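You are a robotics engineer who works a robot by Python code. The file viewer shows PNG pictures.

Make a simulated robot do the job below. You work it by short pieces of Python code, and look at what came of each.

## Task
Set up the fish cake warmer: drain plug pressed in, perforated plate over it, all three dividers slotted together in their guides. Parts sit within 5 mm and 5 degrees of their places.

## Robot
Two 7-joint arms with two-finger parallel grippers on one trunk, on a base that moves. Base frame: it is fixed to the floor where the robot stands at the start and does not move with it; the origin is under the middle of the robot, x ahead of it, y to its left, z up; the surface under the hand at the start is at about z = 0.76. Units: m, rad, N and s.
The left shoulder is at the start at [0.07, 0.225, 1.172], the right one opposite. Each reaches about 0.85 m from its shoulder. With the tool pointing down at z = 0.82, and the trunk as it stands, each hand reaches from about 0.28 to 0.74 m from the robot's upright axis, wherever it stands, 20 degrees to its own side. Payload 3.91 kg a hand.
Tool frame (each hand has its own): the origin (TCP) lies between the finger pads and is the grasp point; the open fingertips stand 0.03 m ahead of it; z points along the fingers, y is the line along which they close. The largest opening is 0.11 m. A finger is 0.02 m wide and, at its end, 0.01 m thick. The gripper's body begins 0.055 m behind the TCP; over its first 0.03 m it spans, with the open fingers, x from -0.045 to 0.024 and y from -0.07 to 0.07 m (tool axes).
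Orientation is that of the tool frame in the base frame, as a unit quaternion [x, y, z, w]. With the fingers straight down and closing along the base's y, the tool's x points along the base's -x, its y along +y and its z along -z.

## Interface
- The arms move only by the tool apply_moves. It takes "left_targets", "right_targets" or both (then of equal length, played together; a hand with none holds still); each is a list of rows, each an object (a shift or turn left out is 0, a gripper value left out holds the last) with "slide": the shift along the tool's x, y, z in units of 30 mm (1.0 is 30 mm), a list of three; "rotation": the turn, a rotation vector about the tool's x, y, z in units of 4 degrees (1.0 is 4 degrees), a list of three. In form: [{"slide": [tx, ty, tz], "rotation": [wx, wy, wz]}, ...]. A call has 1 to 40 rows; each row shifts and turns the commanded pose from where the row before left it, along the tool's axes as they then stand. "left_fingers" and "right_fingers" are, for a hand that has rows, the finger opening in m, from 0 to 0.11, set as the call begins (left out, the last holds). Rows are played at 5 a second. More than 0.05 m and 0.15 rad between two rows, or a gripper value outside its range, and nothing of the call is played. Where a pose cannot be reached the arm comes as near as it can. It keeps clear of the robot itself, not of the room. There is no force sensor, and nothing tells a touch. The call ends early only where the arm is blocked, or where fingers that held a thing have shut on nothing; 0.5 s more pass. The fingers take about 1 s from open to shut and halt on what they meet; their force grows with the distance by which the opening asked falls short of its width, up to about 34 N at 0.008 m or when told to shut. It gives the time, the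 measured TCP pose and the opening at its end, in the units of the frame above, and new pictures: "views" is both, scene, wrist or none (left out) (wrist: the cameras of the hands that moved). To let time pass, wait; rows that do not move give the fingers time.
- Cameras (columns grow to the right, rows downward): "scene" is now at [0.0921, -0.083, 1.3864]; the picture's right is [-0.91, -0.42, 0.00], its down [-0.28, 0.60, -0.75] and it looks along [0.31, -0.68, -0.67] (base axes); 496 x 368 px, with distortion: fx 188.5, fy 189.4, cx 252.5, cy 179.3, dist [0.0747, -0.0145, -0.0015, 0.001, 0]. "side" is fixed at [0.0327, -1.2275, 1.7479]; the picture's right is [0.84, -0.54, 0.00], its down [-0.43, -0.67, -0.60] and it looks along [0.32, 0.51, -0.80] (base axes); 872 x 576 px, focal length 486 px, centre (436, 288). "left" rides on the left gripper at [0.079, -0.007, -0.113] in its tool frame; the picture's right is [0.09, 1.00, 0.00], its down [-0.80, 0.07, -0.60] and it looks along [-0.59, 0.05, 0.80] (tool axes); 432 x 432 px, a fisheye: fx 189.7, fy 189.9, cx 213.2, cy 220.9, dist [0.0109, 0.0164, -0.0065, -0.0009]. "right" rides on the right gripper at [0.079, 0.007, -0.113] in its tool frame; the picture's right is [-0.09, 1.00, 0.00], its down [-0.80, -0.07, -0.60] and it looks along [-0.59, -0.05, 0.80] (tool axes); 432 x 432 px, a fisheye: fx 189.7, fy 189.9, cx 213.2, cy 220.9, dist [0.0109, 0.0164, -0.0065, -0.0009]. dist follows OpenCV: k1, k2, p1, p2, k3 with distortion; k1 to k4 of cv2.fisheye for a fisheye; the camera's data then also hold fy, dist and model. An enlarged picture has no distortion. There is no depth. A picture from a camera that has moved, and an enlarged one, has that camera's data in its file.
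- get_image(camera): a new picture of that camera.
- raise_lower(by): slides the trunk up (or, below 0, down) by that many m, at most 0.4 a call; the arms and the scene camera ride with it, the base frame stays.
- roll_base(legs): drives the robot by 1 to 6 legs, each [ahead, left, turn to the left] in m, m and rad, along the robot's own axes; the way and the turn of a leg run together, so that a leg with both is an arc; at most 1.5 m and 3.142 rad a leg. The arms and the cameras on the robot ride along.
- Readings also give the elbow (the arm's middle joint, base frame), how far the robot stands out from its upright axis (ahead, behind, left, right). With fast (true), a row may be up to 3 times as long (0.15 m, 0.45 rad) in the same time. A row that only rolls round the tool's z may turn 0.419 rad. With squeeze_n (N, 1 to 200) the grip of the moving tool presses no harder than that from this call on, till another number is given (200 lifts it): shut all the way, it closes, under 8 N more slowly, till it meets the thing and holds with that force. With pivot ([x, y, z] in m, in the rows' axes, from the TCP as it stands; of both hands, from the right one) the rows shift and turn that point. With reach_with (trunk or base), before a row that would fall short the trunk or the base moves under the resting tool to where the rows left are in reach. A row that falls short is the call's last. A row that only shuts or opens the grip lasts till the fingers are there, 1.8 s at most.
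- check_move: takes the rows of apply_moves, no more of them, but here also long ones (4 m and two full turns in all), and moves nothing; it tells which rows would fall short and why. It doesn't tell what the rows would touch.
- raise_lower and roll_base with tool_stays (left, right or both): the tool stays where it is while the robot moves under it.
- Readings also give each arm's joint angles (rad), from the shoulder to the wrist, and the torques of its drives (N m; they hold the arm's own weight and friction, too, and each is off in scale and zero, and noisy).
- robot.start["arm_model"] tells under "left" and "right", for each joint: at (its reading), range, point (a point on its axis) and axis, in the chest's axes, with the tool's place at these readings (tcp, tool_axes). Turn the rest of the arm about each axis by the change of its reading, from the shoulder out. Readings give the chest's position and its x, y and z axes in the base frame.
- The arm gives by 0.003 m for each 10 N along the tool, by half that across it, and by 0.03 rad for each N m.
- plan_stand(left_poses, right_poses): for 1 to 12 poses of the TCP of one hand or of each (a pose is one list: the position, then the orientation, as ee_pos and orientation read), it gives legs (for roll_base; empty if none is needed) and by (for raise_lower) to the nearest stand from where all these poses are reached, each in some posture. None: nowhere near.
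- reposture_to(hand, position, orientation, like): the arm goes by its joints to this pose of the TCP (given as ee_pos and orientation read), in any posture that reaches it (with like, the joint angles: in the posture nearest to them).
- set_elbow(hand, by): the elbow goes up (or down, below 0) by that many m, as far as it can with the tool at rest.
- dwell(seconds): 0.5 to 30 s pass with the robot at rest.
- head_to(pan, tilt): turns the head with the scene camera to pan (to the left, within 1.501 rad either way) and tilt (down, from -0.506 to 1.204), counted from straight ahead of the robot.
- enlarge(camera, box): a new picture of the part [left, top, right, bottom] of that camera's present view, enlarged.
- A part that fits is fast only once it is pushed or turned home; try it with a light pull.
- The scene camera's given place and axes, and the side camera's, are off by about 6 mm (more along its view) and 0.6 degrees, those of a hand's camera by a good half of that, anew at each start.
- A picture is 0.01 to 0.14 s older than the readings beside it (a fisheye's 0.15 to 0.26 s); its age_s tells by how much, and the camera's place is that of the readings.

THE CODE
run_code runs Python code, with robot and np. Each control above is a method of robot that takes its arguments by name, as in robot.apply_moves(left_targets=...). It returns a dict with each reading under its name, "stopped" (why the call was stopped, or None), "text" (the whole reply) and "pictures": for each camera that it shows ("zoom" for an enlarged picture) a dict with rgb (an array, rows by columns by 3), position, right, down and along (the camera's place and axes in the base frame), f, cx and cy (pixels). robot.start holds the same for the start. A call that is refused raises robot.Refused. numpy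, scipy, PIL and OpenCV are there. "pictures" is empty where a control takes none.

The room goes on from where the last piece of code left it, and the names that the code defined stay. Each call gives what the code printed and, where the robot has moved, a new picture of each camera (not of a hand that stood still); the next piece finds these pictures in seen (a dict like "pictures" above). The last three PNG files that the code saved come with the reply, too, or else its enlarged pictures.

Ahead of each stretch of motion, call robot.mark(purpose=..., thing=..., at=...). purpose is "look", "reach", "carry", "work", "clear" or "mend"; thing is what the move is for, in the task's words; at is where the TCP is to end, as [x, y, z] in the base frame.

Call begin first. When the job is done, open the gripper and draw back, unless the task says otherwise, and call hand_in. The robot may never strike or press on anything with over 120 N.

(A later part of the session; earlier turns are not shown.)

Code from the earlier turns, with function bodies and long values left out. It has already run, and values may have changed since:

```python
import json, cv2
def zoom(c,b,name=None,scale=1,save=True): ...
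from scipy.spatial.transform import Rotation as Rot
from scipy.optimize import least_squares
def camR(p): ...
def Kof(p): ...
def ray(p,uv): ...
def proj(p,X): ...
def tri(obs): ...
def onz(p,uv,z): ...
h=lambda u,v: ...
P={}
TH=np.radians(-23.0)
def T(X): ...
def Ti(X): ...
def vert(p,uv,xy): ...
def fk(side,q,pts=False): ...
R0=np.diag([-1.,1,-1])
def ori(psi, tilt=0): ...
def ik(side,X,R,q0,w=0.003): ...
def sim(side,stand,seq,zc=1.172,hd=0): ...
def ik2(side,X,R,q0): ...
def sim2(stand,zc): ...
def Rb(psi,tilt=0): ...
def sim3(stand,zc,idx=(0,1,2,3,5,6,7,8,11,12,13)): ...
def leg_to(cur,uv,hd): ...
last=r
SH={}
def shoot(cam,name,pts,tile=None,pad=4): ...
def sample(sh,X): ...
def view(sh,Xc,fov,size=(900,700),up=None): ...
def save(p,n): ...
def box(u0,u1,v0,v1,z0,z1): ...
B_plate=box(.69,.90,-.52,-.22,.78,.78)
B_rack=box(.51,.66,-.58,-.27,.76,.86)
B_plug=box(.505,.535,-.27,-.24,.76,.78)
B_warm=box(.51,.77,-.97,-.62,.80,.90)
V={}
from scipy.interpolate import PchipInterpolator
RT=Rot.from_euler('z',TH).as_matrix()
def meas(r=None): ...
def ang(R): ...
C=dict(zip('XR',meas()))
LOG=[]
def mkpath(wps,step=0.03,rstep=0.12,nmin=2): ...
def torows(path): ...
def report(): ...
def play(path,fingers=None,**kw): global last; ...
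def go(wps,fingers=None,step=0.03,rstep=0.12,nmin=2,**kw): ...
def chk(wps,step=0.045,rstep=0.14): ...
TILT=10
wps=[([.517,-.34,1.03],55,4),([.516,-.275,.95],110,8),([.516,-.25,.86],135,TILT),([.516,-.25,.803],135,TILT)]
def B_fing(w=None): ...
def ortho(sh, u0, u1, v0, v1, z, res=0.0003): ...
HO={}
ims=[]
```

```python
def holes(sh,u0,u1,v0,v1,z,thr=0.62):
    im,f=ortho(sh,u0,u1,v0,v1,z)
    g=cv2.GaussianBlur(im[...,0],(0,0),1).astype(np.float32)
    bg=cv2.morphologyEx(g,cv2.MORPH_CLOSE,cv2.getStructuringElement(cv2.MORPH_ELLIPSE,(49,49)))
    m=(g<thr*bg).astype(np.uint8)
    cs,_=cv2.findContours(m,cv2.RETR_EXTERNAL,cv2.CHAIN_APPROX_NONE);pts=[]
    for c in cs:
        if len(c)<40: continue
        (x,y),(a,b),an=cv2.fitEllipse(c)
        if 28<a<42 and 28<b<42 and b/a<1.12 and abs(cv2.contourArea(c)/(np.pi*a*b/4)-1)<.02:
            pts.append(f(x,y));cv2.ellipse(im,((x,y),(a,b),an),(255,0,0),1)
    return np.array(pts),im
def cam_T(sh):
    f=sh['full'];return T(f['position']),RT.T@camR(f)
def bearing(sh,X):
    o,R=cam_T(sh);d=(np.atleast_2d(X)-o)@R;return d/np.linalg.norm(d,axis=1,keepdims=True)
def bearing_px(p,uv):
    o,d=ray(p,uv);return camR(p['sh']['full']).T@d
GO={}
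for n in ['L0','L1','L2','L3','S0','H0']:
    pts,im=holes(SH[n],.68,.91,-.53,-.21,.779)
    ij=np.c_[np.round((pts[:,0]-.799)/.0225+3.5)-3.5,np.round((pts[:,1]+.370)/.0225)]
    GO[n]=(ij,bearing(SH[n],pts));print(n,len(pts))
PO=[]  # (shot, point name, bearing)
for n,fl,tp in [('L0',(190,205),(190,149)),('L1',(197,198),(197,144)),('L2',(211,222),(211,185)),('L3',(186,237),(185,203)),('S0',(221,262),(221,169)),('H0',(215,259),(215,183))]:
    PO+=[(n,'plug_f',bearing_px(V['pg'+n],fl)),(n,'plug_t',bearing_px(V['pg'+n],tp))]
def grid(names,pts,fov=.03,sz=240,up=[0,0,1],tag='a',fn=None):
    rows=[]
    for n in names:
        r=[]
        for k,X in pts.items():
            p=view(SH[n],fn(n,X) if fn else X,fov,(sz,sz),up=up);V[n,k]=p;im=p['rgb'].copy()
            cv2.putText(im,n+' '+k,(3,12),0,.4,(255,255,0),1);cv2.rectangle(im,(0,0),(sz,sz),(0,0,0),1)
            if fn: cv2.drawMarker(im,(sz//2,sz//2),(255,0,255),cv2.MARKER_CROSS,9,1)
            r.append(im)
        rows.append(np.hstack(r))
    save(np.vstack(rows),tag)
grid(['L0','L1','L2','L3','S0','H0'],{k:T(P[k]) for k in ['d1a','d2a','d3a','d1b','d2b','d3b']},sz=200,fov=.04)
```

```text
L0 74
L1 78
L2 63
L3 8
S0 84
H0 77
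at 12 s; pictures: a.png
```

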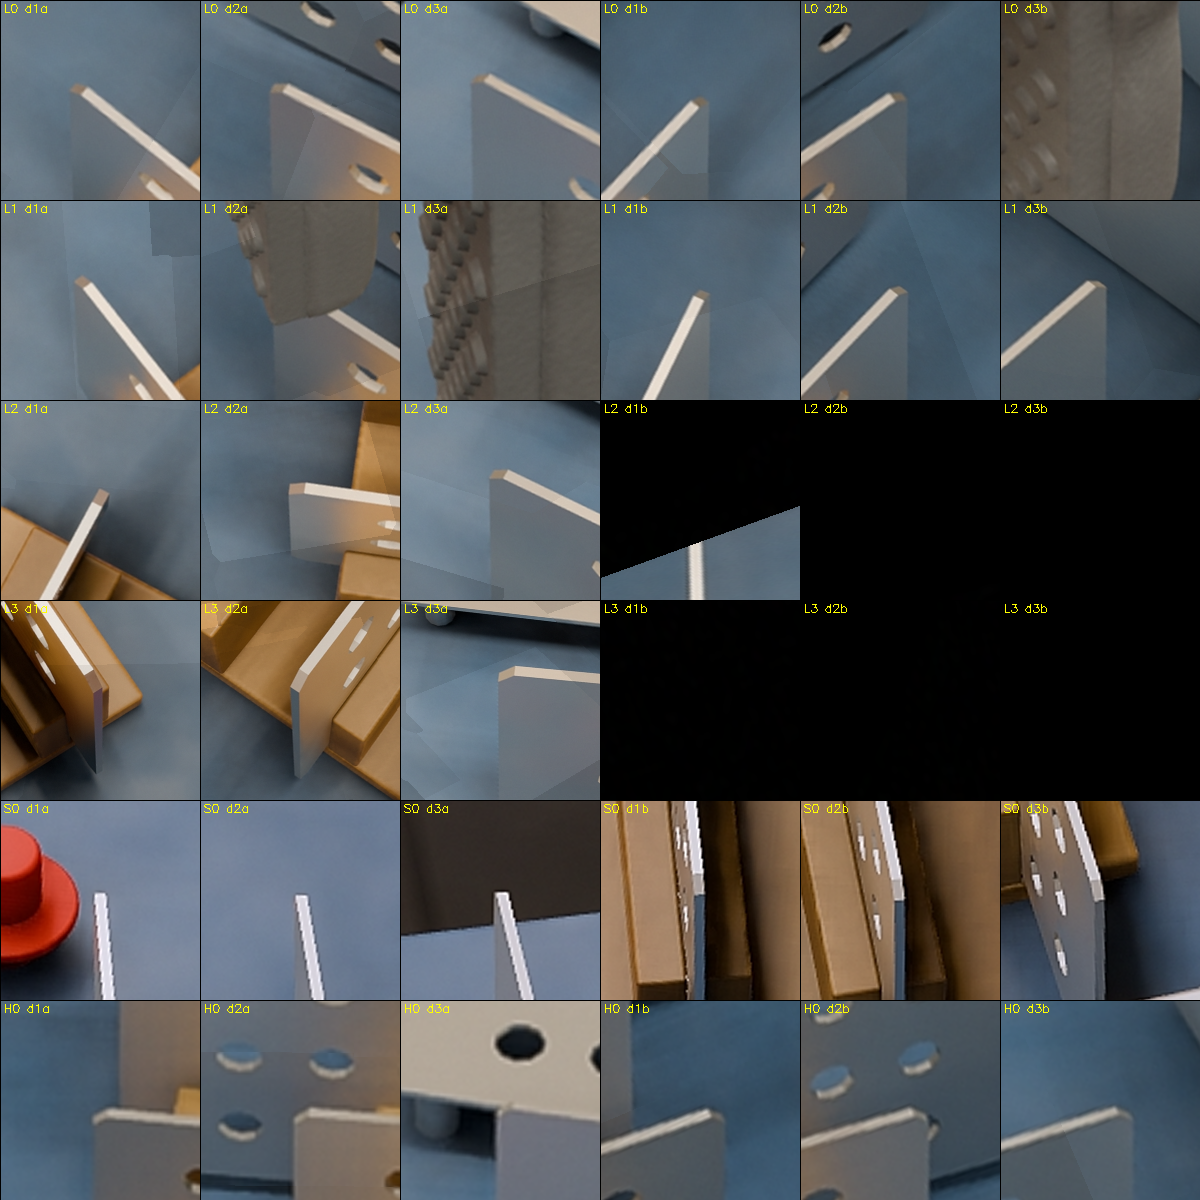

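```python
def addpts(d,sz):
    for n,dd in d.items():
        for k,(x,y) in dd.items(): PO.append((n,k,bearing_px(V[n,k],(x%sz,y%sz))))
addpts(dict(L0=dict(d1a=(84,91),d2a=(286,88),d3a=(486,78),d1b=(696,102),d2b=(893,97)),
L1=dict(d1a=(87,282),d1b=(699,298),d2b=(895,291),d3b=(1093,285)),
L2=dict(d1a=(97,502),d2a=(305,488),d3a=(505,475)),L3=dict(d1a=(92,673),d2a=(305,674),d3a=(515,672)),
S0=dict(d1a=(100,893),d2a=(301,896),d3a=(501,893),d1b=(697,874),d2b=(896,880),d3b=(1096,880)),
H0=dict(d1a=(110,1112),d2a=(311,1112),d1b=(707,1113),d2b=(912,1111),d3b=(1116,1110))),200)
PT={k:T(P[k]) for k in ['d1a','d2a','d3a','d1b','d2b','d3b']};PT['plug_t']=np.array([.518,-.252,.785]);PT['plug_f']=np.array([.518,-.252,.768])
EX=lambda v:Rot.from_rotvec(v).as_matrix()
def tool_T(sh): return T(sh['pos']),RT.T@Rot.from_quat(sh['quat']).as_matrix()
PAR={'he':np.zeros(6),'side':np.zeros(6),'grid':np.array([.796,-.372,.783,0,.022])}
def tool_true(n,par=None):
    par=par or PAR;X,R=tool_T(SH[n]);e=par.get('n'+n,np.zeros(6));return X+e[:3],EX(e[3:])@R
def cam_true(n,par=None):
    par=par or PAR;sh=SH[n];o,R=cam_T(sh)
    if sh['cam']=='left':
        X,Rt=tool_T(sh);X2,R2=tool_true(n,par);he=par['he']
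        return X2+R2@(Rt.T@(o-X)+he[:3]),R2@EX(he[3:])@Rt.T@R
    e=par['side'] if sh['cam']=='side' else par.get('n'+n,np.zeros(6))
    return o+e[:3],EX(e[3:])@R
def rayres(cam,b,X):
    o,R=cam;d=np.atleast_2d(b)@R.T;w=np.atleast_2d(X)-o;return np.cross(d,w)
def solve(keys,fun,**kw):
    sz=[len(PAR[k]) for k in keys];ix=np.r_[0,np.cumsum(sz)]
    def un(x):
        p=dict(PAR);p.update({k:x[ix[i]:ix[i+1]] for i,k in enumerate(keys)});return p
    s=least_squares(lambda x:fun(un(x)),np.concatenate([PAR[k] for k in keys]),x_scale=1e-3,**kw)
    PAR.update(un(s.x));sd=np.sqrt(np.diag(np.linalg.pinv(s.jac.T@s.jac)))
    return s,{k:sd[ix[i]:ix[i+1]] for i,k in enumerate(keys)}
for k in PT: PAR[k]=PT[k]
NS=['L0','L1','L2','L3']
for n in NS+['H0']: PAR['n'+n]=np.zeros(6)
SP,SR=0.0005,0.0015
def F1(p):
    cams={n:cam_true(n,p) for n in NS+['S0','H0']};r=[];g=p['grid']
    for n,(ij,b) in GO.items():
        if n not in cams: continue
        X=g[:3]+np.c_[ij*g[4],np.zeros(len(ij))]@EX([0,0,g[3]]).T;r.append(rayres(cams[n],b,X).ravel()/(0.0008 if n=='H0' else 0.0004))
    for n,k,b in PO:
        if n in cams: r.append(rayres(cams[n],b,p[k]).ravel()/0.00025)
    r.append((p['plug_t']-p['plug_f'])[:2]/0.0001)
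    for d in '123': r.append([(p['d%sa'%d][2]-p['d%sb'%d][2])/0.0002])
    r.append(p['he']/np.r_[[.003]*3,[.005]*3]);r.append(p['side']/np.r_[[.006]*3,[.01]*3]);r.append(p['nH0']/np.r_[[.006]*3,[.01]*3])
    for n in NS: r.append(p['n'+n]/np.r_[[SP]*3,[SR]*3])
    return np.concatenate(r)
keys=['he','side','grid']+['n'+n for n in NS+['H0']]+list(PT)
s,sd=solve(keys,F1);print(s.cost*2,len(s.fun))
for k in keys: print(k,(PAR[k]*1e3).round(2),(sd[k]*1e3).round(2))
```

```text
77.59722976955418 1313
he [-1.73 -0.42  2.07  1.04 -0.33  5.72] [0.51 0.52 2.45 1.05 0.99 3.35]
side [-0.06 -1.42  5.    2.14  1.69 -1.42] [2.83 2.45 3.03 1.06 0.94 3.39]
grid [ 795.75 -370.31  784.81   -5.14   22.17] [1.13 1.14 2.82 3.4  0.07]
nL0 [ 0.68  0.62  0.23 -1.31 -0.64  1.33] [0.43 0.44 0.4  1.11 1.08 0.85]
nL1 [-0.27 -1.19 -0.33 -2.53 -0.82  1.61] [0.34 0.36 0.33 1.03 1.01 0.84]
nL2 [-0.39 -0.39 -0.72 -0.71  3.56 -2.22] [0.33 0.34 0.34 1.1  1.03 0.84]
nL3 [-0.06  0.97  0.75  0.76 -0.13 -1.48] [0.39 0.39 0.42 1.38 1.21 1.03]
nH0 [ 5.65  0.85  4.56 -1.31 -0.22  6.08] [1.04 1.33 2.5  1.16 1.04 3.37]
d1a [ 538.32 -321.71  852.96] [0.49 0.43 2.7 ]
d2a [ 588.64 -320.79  852.9 ] [0.59 0.54 2.7 ]
d3a [ 637.84 -274.26  852.83] [0.74 0.7  2.71]
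d1b [ 542.92 -523.34  852.92] [0.82 0.71 2.7 ]
d2b [ 593.27 -522.24  852.92] [0.89 0.78 2.7 ]
d3b [ 644.77 -566.29  852.77] [1.09 0.97 2.71]
plug_t [ 520.11 -252.91  789.42] [0.53 0.47 2.8 ]
plug_f [ 520.1  -252.91  771.88] [0.53 0.47 2.83]
at 12 s; pictures: none, as the robot has not moved
```

```python
def nomX(n,X):
    # the nominal-camera point that lies on the same ray as true point X
    o,R=cam_true(n);o0,R0_=cam_T(SH[n]);return o0+((np.asarray(X)-o)@R)@R0_.T
PAR['nH3']=PAR['nH0'].copy()
def overlay(n,Xc,fov,size,segs,up=[0,0,1],col=(0,255,0),gain=1):
    p=view(SH[n],nomX(n,Xc),fov,size,up=up);im=np.clip(p['rgb']*float(gain),0,255).astype(np.uint8)
    for sg in segs:
        uv=proj(p,Ti(nomX(n,np.array(sg))))
        if len(uv)==1: cv2.drawMarker(im,tuple(np.round(uv[0]).astype(int).tolist()),col,cv2.MARKER_CROSS,7,1)
        else: cv2.polylines(im,[np.round(uv*16).astype(np.int32)],False,col,1,cv2.LINE_AA,4)
    p['ov']=im;return p
def fingersegs(n,w):
    X,R=tool_true(n);out=[]
    for sg in (-1,1):
        out.append([X+R@[a,sg*w/2,c] for a,c in [(-.01,.0),(-.01,.03),(.01,.03),(.01,0)]])
        out.append([X+R@[a,sg*(w/2+b),.03] for a,b in [(-.01,.0),(-.01,.01),(.01,.01),(.01,0)]])
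    return out
X3,R3=tool_true('L3');tip=X3+R3@[0,0,.022]
ims=[]
for n in ['L3','S3','H3']:
    V['f'+n]=overlay(n,tip,.085,(680,480),fingersegs('L3',.0451),gain=1.3);ims.append(np.hstack([V['f'+n]['ov'],np.clip(V['f'+n]['rgb']*1.5,0,255).astype(np.uint8)]))
save(np.vstack(ims),'a')
X0,R0t=tool_true('L0');tip=X0+R0t@[0,0,.022];ims=[]
for n in ['L0','S0','H0']:
    V['f'+n]=overlay(n,tip,.16,(1280,480),fingersegs('L0',.1102),gain=1.3,up=[1,0,0]);ims.append(V['f'+n]['ov'])
save(np.vstack(ims),'b')
```

```text
at 12 s; pictures: a.png, b.png
```

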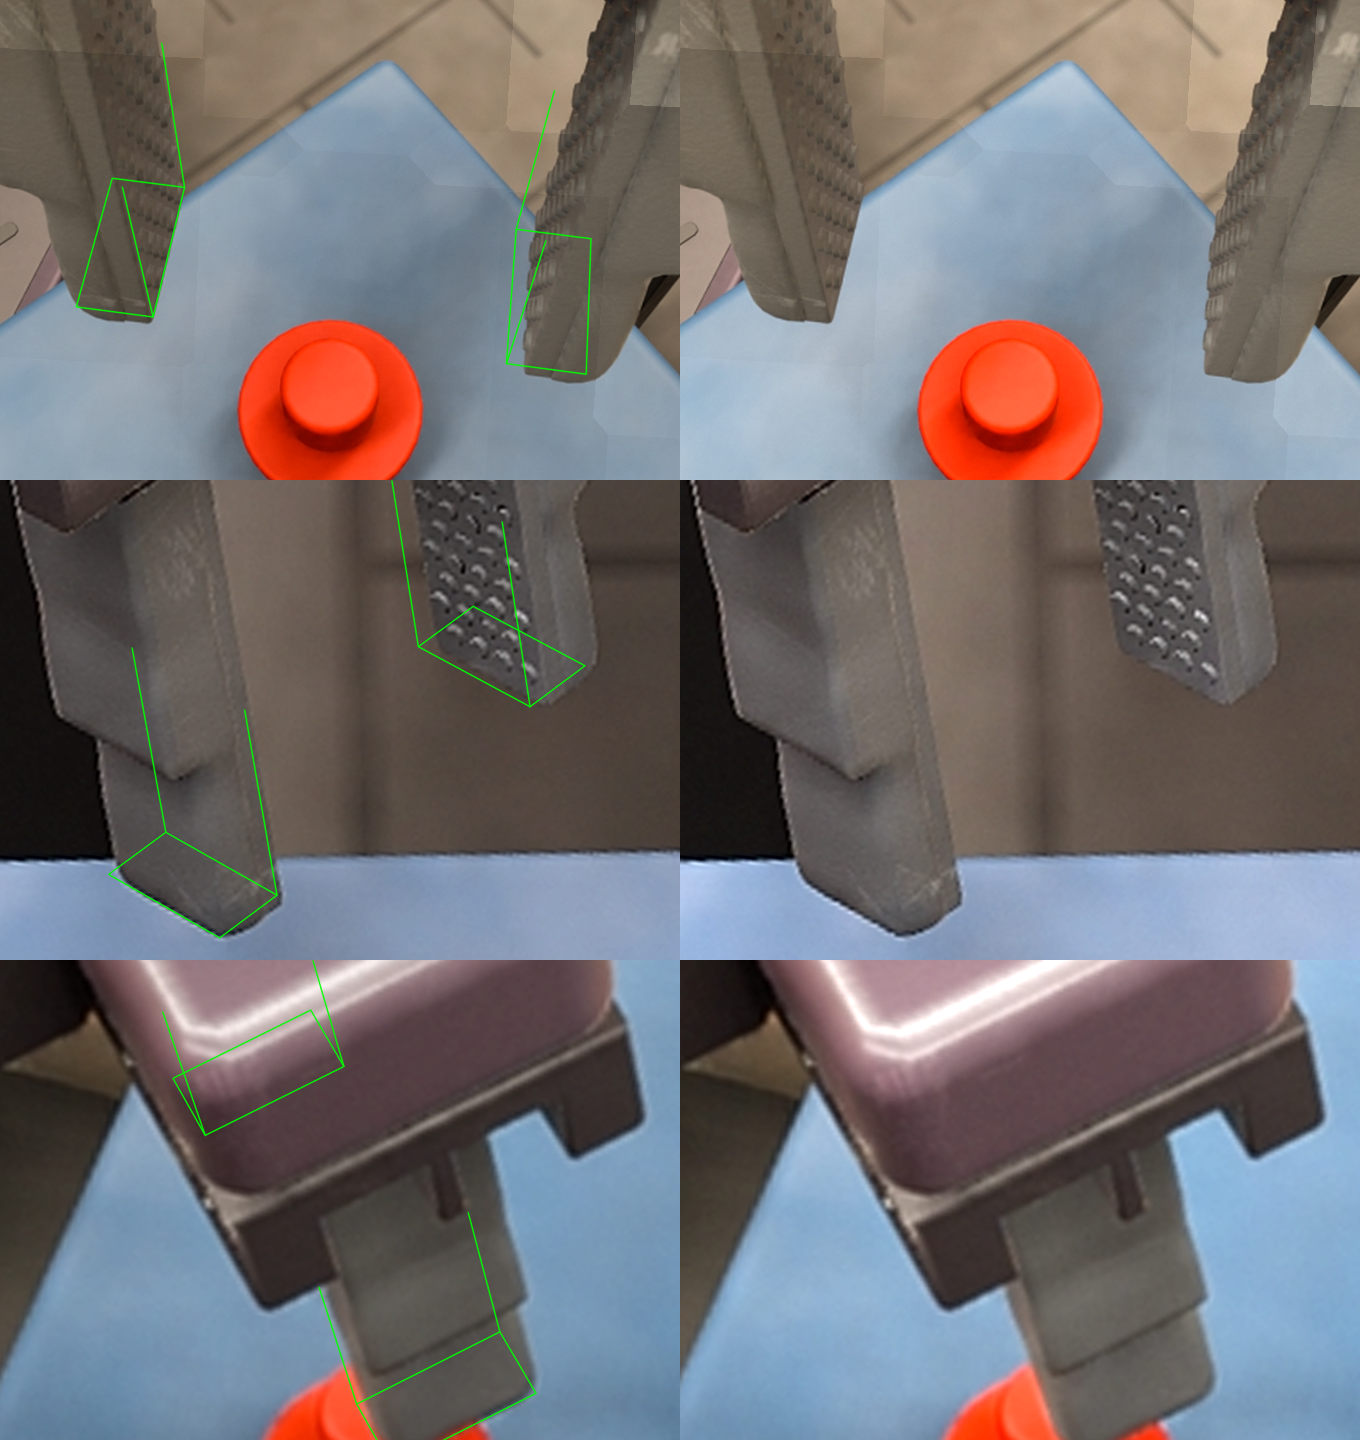

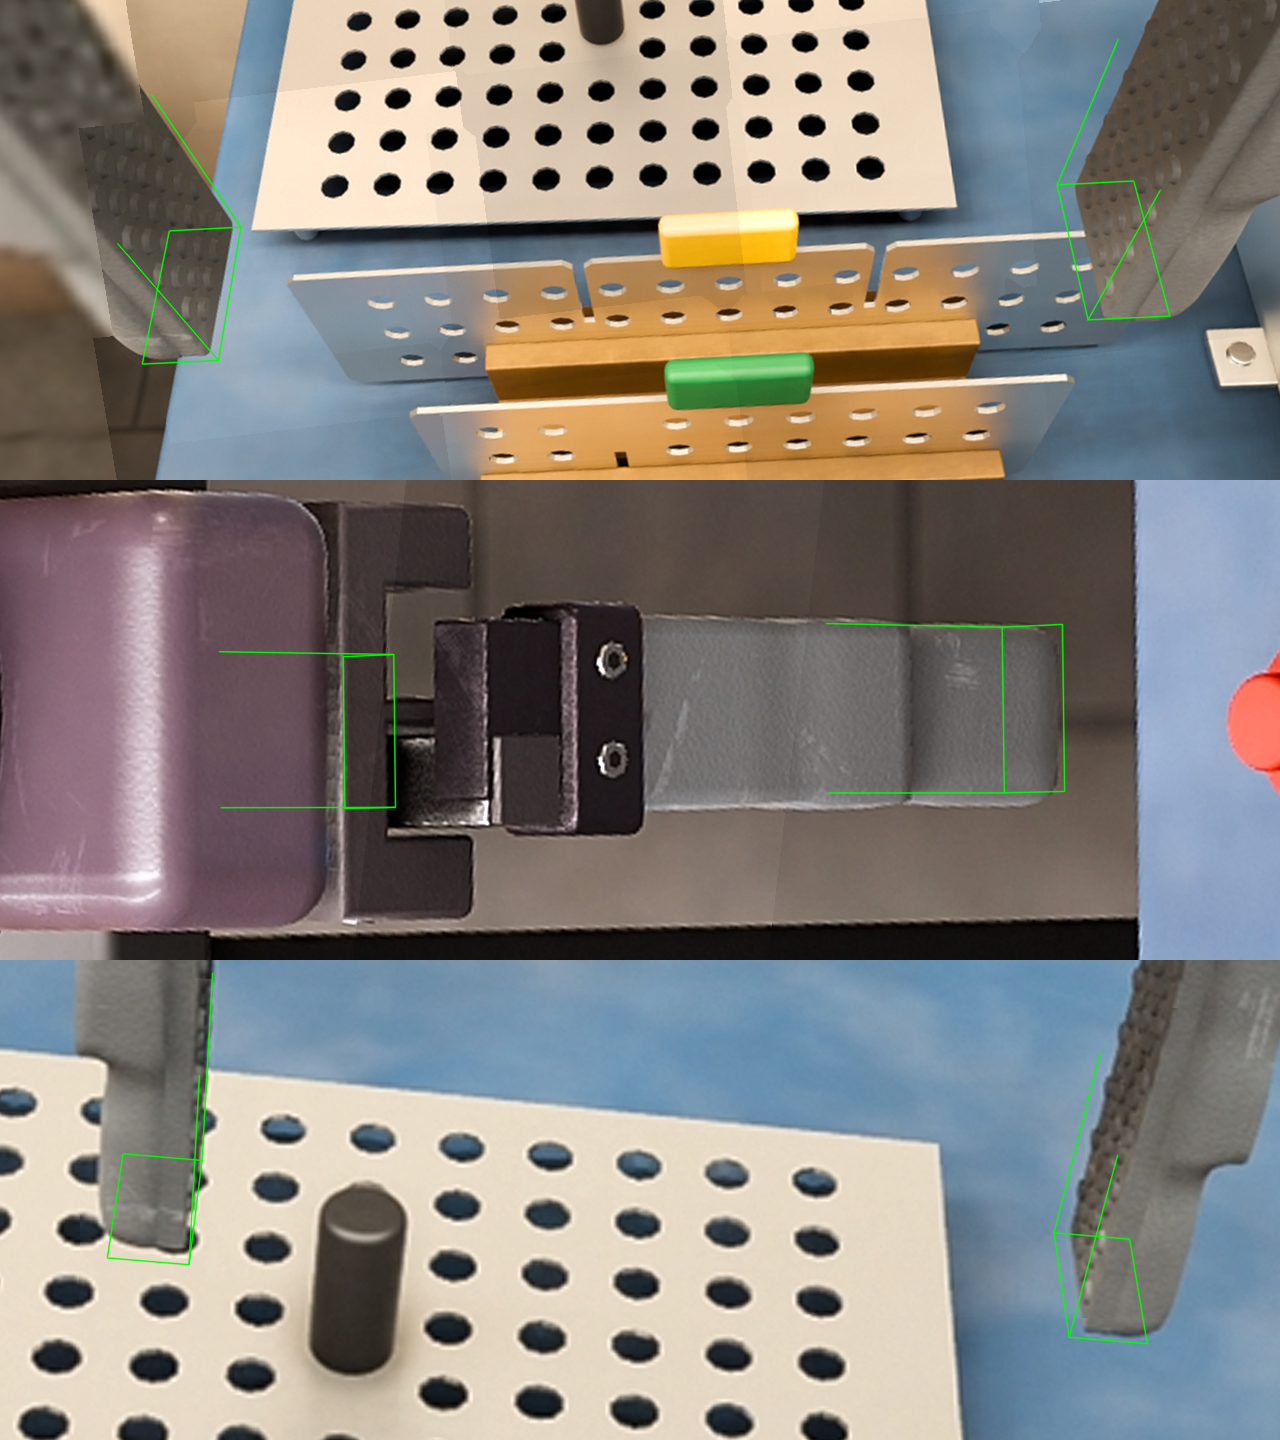

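```python
FO=[]
for n,tn,w,sx,sy,uv in [('L3','L3',.0451,1,1,(152,322)),('L3','L3',.0451,-1,1,(182,186)),('L3','L3',.0451,1,-1,(525,374)),('L3','L3',.0451,-1,-1,(534,236)),
 ('L0','L0',.1102,1,1,(209,354)),('L0','L0',.1102,-1,1,(233,222)),('L0','L0',.1102,1,-1,(1101,316)),('L0','L0',.1102,-1,-1,(1075,181)),
 ('H0','L0',.1102,1,1,(187,290)),('H0','L0',.1102,1,-1,(1083,371)),('H0','L0',.1102,-1,-1,(1070,272)),
 ('S3','L3',.0451,1,-1,(546,225)),('S3','L3',.0451,-1,-1,(437,168)),('S3','L3',.0451,1,1,(283,422))]:
    FO.append((n,tn,w,sx,sy,bearing_px(V['f'+n],uv)))
PAR['fing']=np.array([.0103,.0012,.03]);SP,SR=0.0008,0.002
def FF(p):
    r=[];f=p['fing']
    for n,tn,w,sx,sy,b in FO:
        X,R=tool_true(tn,p);r.append(rayres(cam_true(n,p),b,X+R@[sx*f[0],sy*(w/2+f[1]),f[2]]).ravel()/.0004)
    r.append((f-[.0103,.0012,.03])/[.0005,.001,.0001]);return np.concatenate(r)
keys+=['fing']
s,sd=solve(keys,lambda p:np.r_[F1(p),FF(p)]);print(s.cost*2,len(s.fun),(FF(PAR)*.4).round(1))
for k in keys: print(k,(PAR[k]*1e3).round(2),(sd[k]*1e3).round(2))
for (c,l),n in zip(LOG,['L1','L2','L3']):
    X,R=tool_true(n);print(n,((X-c['X'])*1e3).round(1),Rot.from_matrix(R@c['R'].T).as_rotvec(degrees=True).round(2),l['robot x, y, heading'],l['chest position'])
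```

```text
115.02865650940024 1358 [ 0.1  0.7  0.  -0.1 -0.1  0.   0.2  0.8  0.2  0.   0.6  0.2 -0.6  0.7  0.  -0.5  0.5 -0.1 -0.4  0.7 -0.4  0.2  0.7 -0.1  0.2  0.8  0.2 -0.2  0.3
 -0.3 -0.1 -0.3  0.   0.4  0.1  0.1  0.8  0.3  0.3  0.3  0.5  0.5 -0.3 -0.  -0. ]
he [-2.38  0.32  2.66  2.5   0.23  1.36] [0.36 0.29 0.53 1.17 1.17 2.19]
side [3.56 1.21 2.85 1.98 2.27 3.32] [2.12 2.4  2.6  1.06 0.95 2.31]
grid [ 794.41 -368.76  785.3    -0.41   22.1 ] [0.96 0.79 0.89 2.3  0.06]
nL0 [ 0.46  0.56  0.34 -1.08 -0.03  1.31] [0.51 0.51 0.52 1.26 1.31 1.06]
nL1 [-0.28 -1.65 -0.52 -1.79 -0.53  1.69] [0.44 0.47 0.47 1.26 1.25 1.06]
nL2 [-0.29 -0.22 -0.67 -1.06  4.21 -2.41] [0.45 0.46 0.48 1.34 1.27 1.06]
nL3 [-0.06  1.29  0.75  1.03 -0.34 -1.79] [0.47 0.47 0.57 1.75 1.46 1.24]
nH0 [ 6.02  0.08  2.4  -1.97 -1.17 10.41] [1.14 1.05 1.28 0.95 0.95 2.29]
d1a [ 537.68 -321.36  853.12] [0.44 0.45 0.72]
d2a [ 587.79 -320.23  853.13] [0.5  0.49 0.73]
d3a [ 636.57 -273.71  853.1 ] [0.6  0.58 0.76]
d1b [ 543.17 -522.37  853.09] [0.66 0.71 0.73]
d2b [ 593.35 -521.05  853.14] [0.7  0.72 0.74]
d3b [ 644.85 -564.71  853.01] [0.85 0.85 0.76]
plug_t [ 519.22 -252.95  789.76] [0.46 0.51 0.85]
plug_f [ 519.22 -252.94  772.27] [0.46 0.51 0.89]
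fing [ 9.98  1.09 30.  ] [0.13 0.17 0.1 ]
L1 [ 0.8 -0.1 -0.6] [ 0.09  0.19 -0.34] [-0.1201, -0.3606, -0.389] [-0.115, -0.3644, 1.1724]
L2 [-3.3  0.6 -0.8] [ 0.01  0.21 -0.3 ] [-0.1201, -0.3606, -0.389] [-0.1155, -0.3627, 1.1718]
L3 [-2.   4.4  1.9] [ 0.25 -0.15 -0.32] [-0.1201, -0.3606, -0.389] [-0.1154, -0.3626, 1.1718]
at 12 s; pictures: none, as the robot has not moved
```

```python
def rebase(X,R):
    C['X'],C['R']=np.array(X),R;a=ang(R)[0];C['psi']=a+360*np.round((C['psi']-a)/360)
rebase(*tool_true('L3'))
Rg=ori(135,TILT);Xg=np.r_[PAR['plug_t'][:2],0.7832]-0.024*Rg[:,2];print(Xg)
robot.mark(purpose='reach',thing='drain plug',at=Ti(Xg).tolist())
go([(Xg,135,TILT)],step=0.02)
shoot('left','L4',[B_plug,B_plate,box(.52,.65,-.36,-.26,.76,.86)]+B_fing(),tile=(60,60));shoot('side','S4',[B_plug]+B_fing())
def circ(c,r,R=np.eye(3),n=60): 
    a=np.linspace(0,2*np.pi,n);return np.asarray(c)+np.c_[r*np.cos(a),r*np.sin(a),0*a]@R.T
segs=[circ(PAR['plug_t'],.008),circ(PAR['plug_f'],.016)]+fingersegs('L4',.047)
save(np.hstack([overlay(n,PAR['plug_f']+[0,0,.008],.08,(700,600),segs)['ov'] for n in ('L4','S4')]),'a')
```

```text
[ 0.5163 -0.25    0.8068]
t 13.0 stop None | X [ 0.5173 -0.2532  0.8047] ang [135.29   9.87   0.29] w 0.0451 | err mm [ 1.  -3.2 -2.1] deg [-0.11  0.3   0.24]
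   q [1.792, 0.541, -2.225, 1.772, -0.846, 0.016, -1.162] tau [16.43, 0.17, 7.09, -0.77, 0.48, -0.1, 0.02] chest z 1.1704
ref [0, 375, 58, 432] the op, or a key or number that it needs
at 13 s; pictures: scene, left, side, a.png
```

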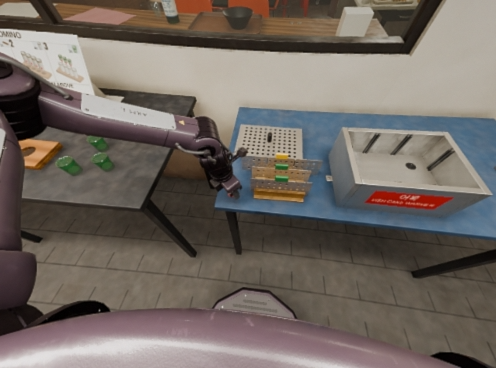

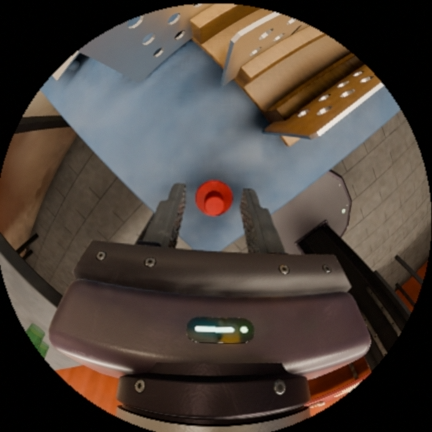

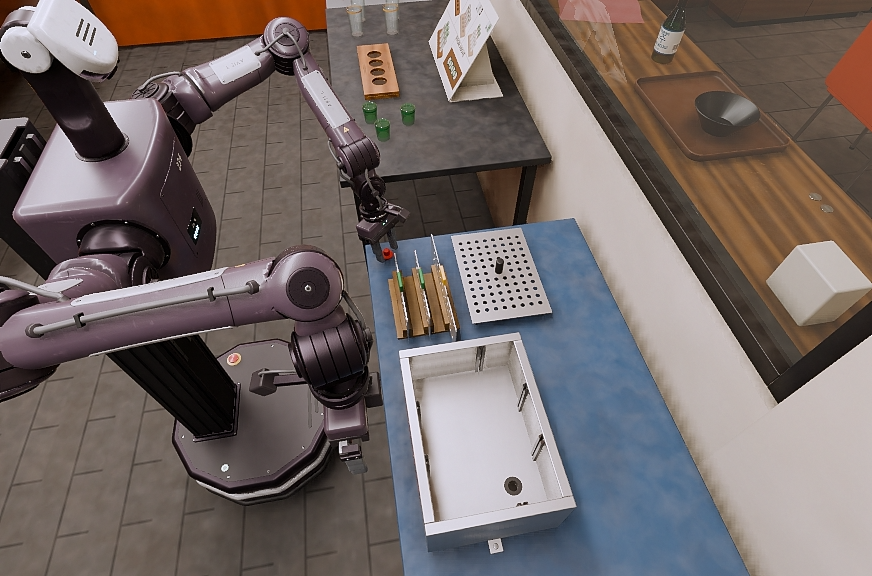

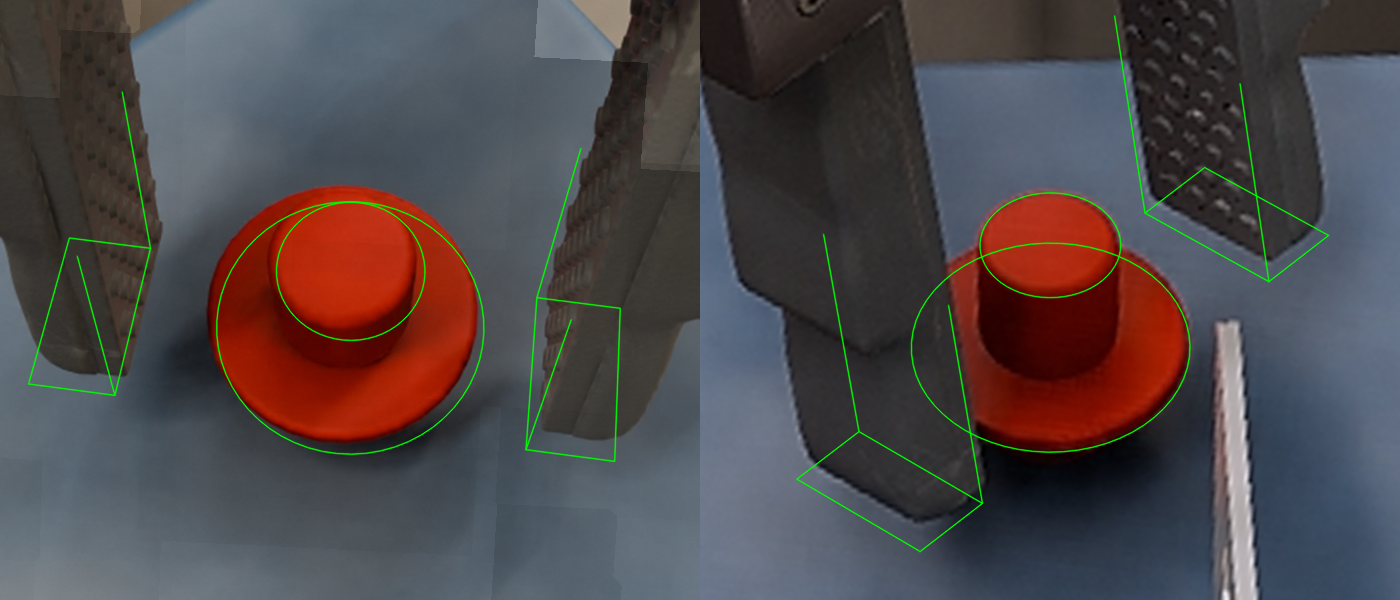

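```python
for n in ['L0','L1','L2','L3','L4']:
    sh=SH[n];X,R=tool_T(sh);o,Rc=cam_T(sh)
    print(n,(R.T@(o-X)*1e3).round(2),Rot.from_matrix(R.T@Rc).as_euler('xyz',degrees=True).round(2),np.unique(np.array([t['position'] for t in sh['tiles']]),axis=0)-sh['full']['position'])
r=robot.get_image(camera='left');print(r['text']);print(r.keys());print(r['pictures']['left']['position'],SH['L4']['full']['position'])
```

```text
L0 [  79.24   -6.6  -112.22] [-36.52   0.05  85.17] [[0. 0. 0.]]
L1 [  78.04   -6.48 -112.6 ] [-36.64  -0.08  84.97] [[0. 0. 0.]]
L2 [  78.11   -9.74 -112.88] [-36.45  -0.04  84.91] [[0. 0. 0.]]
L3 [  80.29   -7.4  -111.37] [-36.56  -0.06  84.85] [[0. 0. 0.]]
L4 [  77.43   -8.11 -113.45] [-36.38  -0.14  84.91] [[0. 0. 0.]]
taken
dict_keys(['stopped', 'text', 'taken', 'pictures'])
[ 0.4068 -0.4845  0.9297] [ 0.4068 -0.4845  0.9297]
at 13 s; pictures: none, as the robot has not moved
```

```python
Rs=Rot.from_quat(robot.start['left_orientation']).as_matrix();Ls=robot.start['pictures']['left']
print(Rs.T@(Ls['position']-robot.start['left_ee_pos']),Rot.from_matrix(Rs.T@camR(Ls)).as_euler('xyz',degrees=True))
HE_t=np.array([.0787,-.0072,-.1126]);HE_R=Rot.from_euler('xyz',[-36.5,0,84.93],degrees=True).as_matrix()
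def tool_T(sh):
    o,Rc=cam_T(sh);R=Rc@HE_R.T;return o-R@HE_t,R
SP,SR=0.0007,0.002
s,sd=solve(keys,lambda p:np.r_[F1(p),FF(p)]);print(s.cost*2,len(s.fun),(FF(PAR)*.4).round(1))
for k in keys: print(k,(PAR[k]*1e3).round(2),(sd[k]*1e3).round(2))
for (c,l),n in zip(LOG,['L1','L2','L3','L4']):
    X,R=tool_true(n);print(n,((X-c['X'])*1e3).round(1),Rot.from_matrix(R@c['R'].T).as_rotvec(degrees=True).round(2),'last-true',((T(l['left_ee_pos'])-X)*1e3).round(1))
segs=[circ(PAR['plug_t'],.008),circ(PAR['plug_f'],.016)]+fingersegs('L4',.047)
for n in ('L4','S4'): V['f'+n]=overlay(n,PAR['plug_f']+[0,0,.008],.08,(700,600),segs)
save(np.hstack([V['f'+n]['ov'] for n in ('L4','S4')]),'a')
```

```text
[ 0.0786 -0.0074 -0.1125] [-36.4786  -0.0196  84.9472]
84.72133460412657 1358 [-0.1  0.   0.  -0.4 -0.8  0.1  0.   0.3  0.1 -0.3  0.1  0.1 -0.1  0.  -0.  -0.  -0.1 -0.1 -0.1  0.2 -0.1  0.4  0.2  0.2  0.2  0.5  0.3 -0.1  0.2
 -0.2  0.  -0.4  0.1  0.3 -0.1 -0.1  0.6  0.1  0.1  0.1  0.1  0.1 -0.3 -0.1 -0. ]
he [-1.48  0.47  3.59  1.82  0.11  4.06] [0.35 0.29 0.52 1.16 1.17 2.17]
side [1.07 1.3  1.37 2.01 2.17 0.26] [2.09 2.27 2.5  1.06 0.95 2.29]
grid [ 794.06 -370.12  784.66   -3.42   22.09] [0.9  0.76 0.84 2.28 0.06]
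nL0 [ 0.93 -0.1   0.14 -1.33 -0.57  1.13] [0.46 0.46 0.48 1.26 1.31 1.06]
nL1 [ 0.19 -1.44 -0.5  -2.14 -0.81  1.52] [0.39 0.42 0.42 1.25 1.24 1.06]
nL2 [-0.5   0.08 -0.61 -0.82  4.12 -2.49] [0.4  0.41 0.44 1.34 1.26 1.06]
nL3 [-0.72  1.42  0.92  1.03 -0.41 -1.82] [0.42 0.42 0.51 1.74 1.46 1.24]
nH0 [ 6.31  0.93  1.81 -2.48 -0.57  7.35] [1.08 1.02 1.2  0.95 0.95 2.27]
d1a [ 537.61 -322.03  852.5 ] [0.4  0.41 0.68]
d2a [ 587.7  -321.04  852.48] [0.45 0.45 0.69]
d3a [ 636.6  -274.68  852.43] [0.55 0.55 0.72]
d1b [ 542.52 -522.87  852.48] [0.63 0.65 0.68]
d2b [ 592.67 -521.71  852.5 ] [0.67 0.67 0.69]
d3b [ 644.03 -565.51  852.37] [0.81 0.8  0.72]
plug_t [ 519.36 -253.59  789.17] [0.42 0.46 0.8 ]
plug_f [ 519.36 -253.58  771.69] [0.42 0.47 0.84]
fing [ 9.93  1.05 29.99] [0.13 0.17 0.1 ]
L1 [ 1.4  1.2 -0.5] [ 0.15  0.02 -0.38] last-true [-0.3  0.3  0.4]
L2 [-1.2  2.3 -0.6] [-0.    0.15 -0.28] last-true [-1.8 -1.5  0.5]
L3 [-1.4  3.5  1.2] [ 0.32 -0.14 -0.24] last-true [-0.6 -0.4 -0. ]
L4 [ 1.  -1.6 -1.6] [-0.09  0.12  0.29] last-true [ 0.  -1.7 -0.5]
at 13 s; pictures: a.png
```

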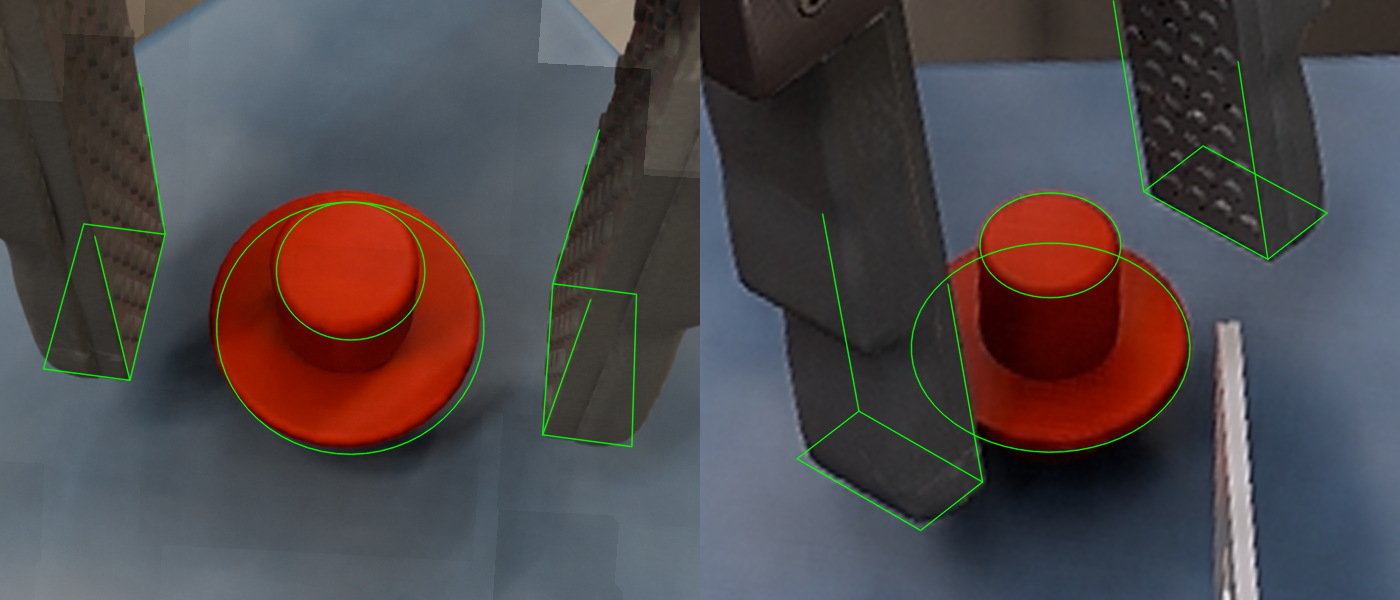

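```python
PO+=[('L4','plug_f',bearing_px(V['fL4'],(345,318))),('L4','plug_t',bearing_px(V['fL4'],(345,268)))]
for n,tn,w,sx,sy,uv in [('S4','L4',.0451,1,-1,(568,260)),('S4','L4',.0451,-1,-1,(447,194)),('S4','L4',.0451,1,1,(286,484))]:
    FO.append((n,tn,w,sx,sy,bearing_px(V['f'+n],uv)))
NS.append('L4');PAR['nL4']=np.zeros(6);keys.append('nL4')
s,sd=solve(keys,lambda p:np.r_[F1(p),FF(p)]);print(s.cost*2,PAR['he']*1e3,PAR['nL4']*1e3)
X,R=tool_true('L4');print(X,PAR['plug_t'],R.T@(PAR['plug_t']-X),R.T@(PAR['plug_t']-[0,0,.016]-X))
rebase(X,R)
go([(X+[0,0,.0003],C['psi'],R)],fingers=0.0,nmin=5)
shoot('left','L5',[B_plug]+B_fing(),tile=(60,60));shoot('side','S5',[B_plug]+B_fing())
segs=[circ(PAR['plug_t'],.008),circ(PAR['plug_f'],.016)]+fingersegs('L5',last['left_gripper_width']+.002)
for n in ('L5','S5'): V['f'+n]=overlay(n,PAR['plug_f']+[0,0,.008],.08,(700,600),segs)
save(np.hstack([V['f'+n]['ov'] for n in ('L5','S5')]),'a')
```

```text
88.47980771937065 [-1.5326  0.4717  3.687   1.7612  0.2113  4.1669] [ 0.2862  0.1767 -0.3263 -0.1299 -0.22    0.1866]
[ 0.5175 -0.2514  0.8049] [ 0.5193 -0.2538  0.7895] [0.0002 0.0004 0.0156] [-0.0026  0.0004  0.0314]
t 15.0 stop None | X [ 0.5165 -0.2529  0.8063] ang [135.31  10.09   0.42] w 0.0143 | err mm [-1.1 -1.5  1.1] deg [-0.26  0.12 -0.06]
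   q [1.792, 0.543, -2.222, 1.772, -0.846, 0.021, -1.164] tau [16.01, -0.9, 7.5, -1.1, 0.72, -0.3, 0.13] chest z 1.1704
at 15 s; pictures: scene, left, side, a.png
```

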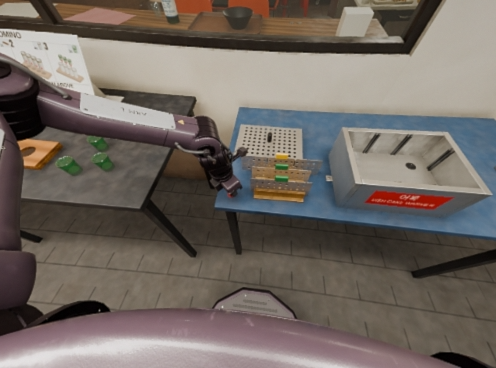

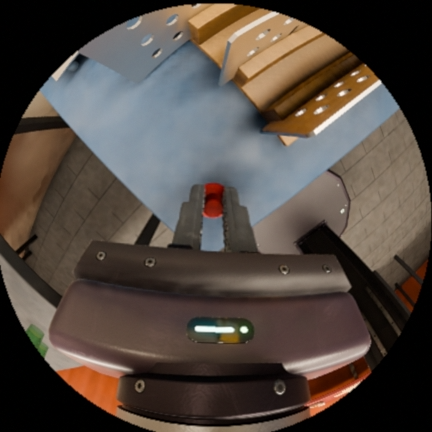

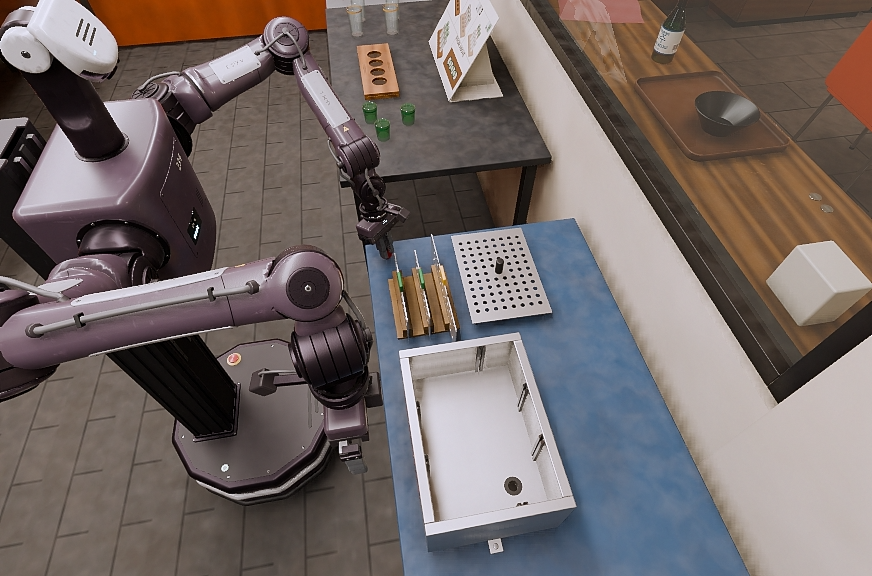

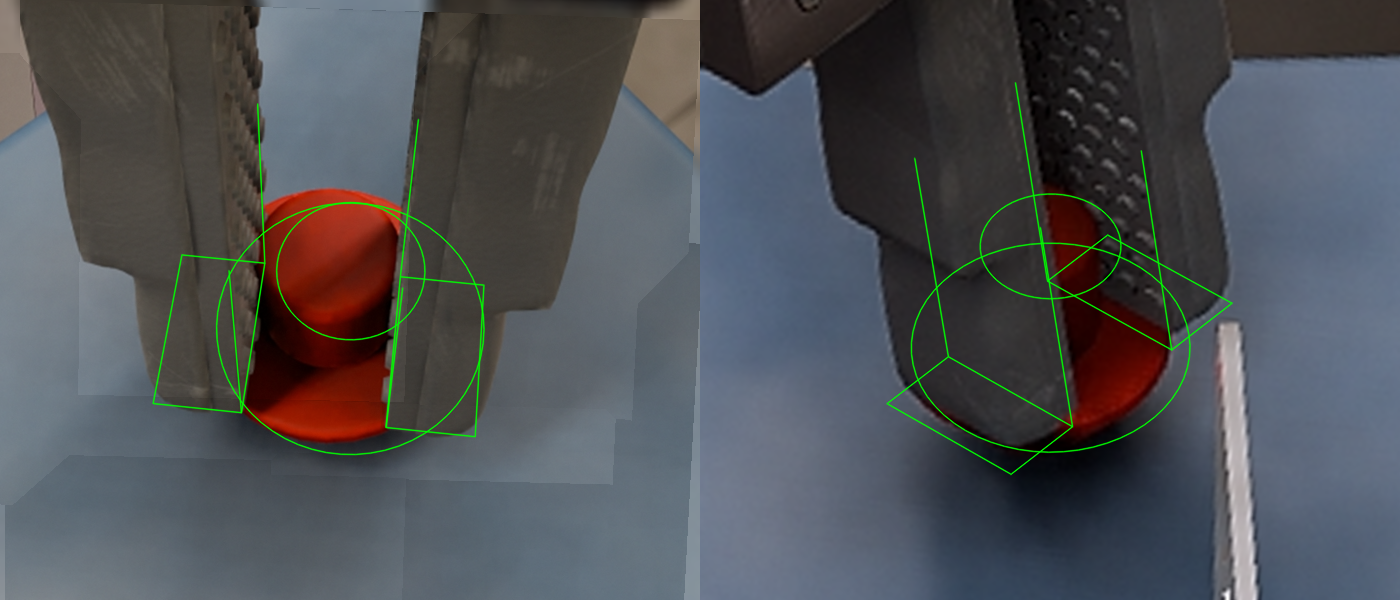

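```python
idx=(2,3,5,6,7,8,11,12,13)
sim3((0.17,-0.76,2),1.172,idx);sim3((0.19,-0.77,4),1.172,idx)
for n in ['S0','H0','L0']:
    V['w'+n]=view(SH[n],nomX(n,[.642,-.795,.87]),.44,(1400,1100),up=[1,0,0]);save(V['w'+n],'w'+n)
```

```text
(0.17, -0.76, 2) 1.172 right hand [ 0.59 -1.21  1.11]
over     [ 1.99 -0.19 -1.95  1.2  -1.09  0.41 -0.91] 0.0001 [ 0.51 -0.6   1.28]
drain    [ 1.56 -0.19 -1.86  1.06 -1.11  0.03 -1.11] 0.0001 [ 0.53 -0.6   1.16]
knob     [ 1.55  0.4  -2.19  0.53 -1.2   0.52 -2.16] 0.0001 [ 0.51 -0.42  1.15]
up       [ 1.97  0.37 -2.52  0.71 -1.34  0.84 -2.14] 0.0003 [ 0.5  -0.43  1.27]
pl       [ 1.85 -0.04 -2.07  1.45 -1.1   0.34 -0.9 ] 0.0 [ 0.53 -0.55  1.25]
d3       [ 1.92  0.97 -2.18  1.7  -1.24  0.15 -2.48] 0.0 [ 0.4  -0.29  1.22]
d1       [ 2.03  1.26 -2.24  2.09 -1.31  0.01 -2.39] 0.0001 [ 0.33 -0.25  1.21]
up       [ 2.78  1.09 -2.57  2.14 -1.47  0.47 -2.37] 0.0004 [ 0.29 -0.27  1.3 ]
d1p      [ 2.02 -0.18 -2.05  1.35 -1.12  0.55 -0.06] 0.0001 [ 0.5  -0.6   1.29]
(0.19, -0.77, 4) 1.172 right hand [ 0.63 -1.21  1.11]
over     [ 2.01 -0.18 -1.93  1.29 -1.07  0.39 -0.86] 0.0 [ 0.52 -0.6   1.29]
drain    [ 1.57 -0.18 -1.87  1.15 -1.1   0.01 -1.06] 0.0 [ 0.54 -0.6   1.17]
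knob     [ 1.57  0.46 -2.14  0.66 -1.2   0.44 -2.14] 0.0001 [ 0.52 -0.41  1.16]
up       [ 2.01  0.41 -2.47  0.81 -1.34  0.77 -2.12] 0.0002 [ 0.5  -0.42  1.28]
pl       [ 1.86 -0.03 -2.05  1.52 -1.09  0.32 -0.87] 0.0 [ 0.54 -0.55  1.25]
d3       [ 1.93  0.99 -2.18  1.75 -1.24  0.14 -2.49] 0.0 [ 0.4  -0.29  1.22]
d1       [ 2.04  1.28 -2.25  2.13 -1.32 -0.   -2.41] 0.0001 [ 0.32 -0.25  1.21]
up       [ 2.8   1.1  -2.57  2.17 -1.47  0.47 -2.38] 0.0036 [ 0.29 -0.28  1.3 ]
d1p      [ 2.03 -0.17 -2.02  1.43 -1.1   0.53 -0.02] 0.0 [ 0.52 -0.59  1.3 ]
at 15 s; pictures: wS0.png, wH0.png, wL0.png
```

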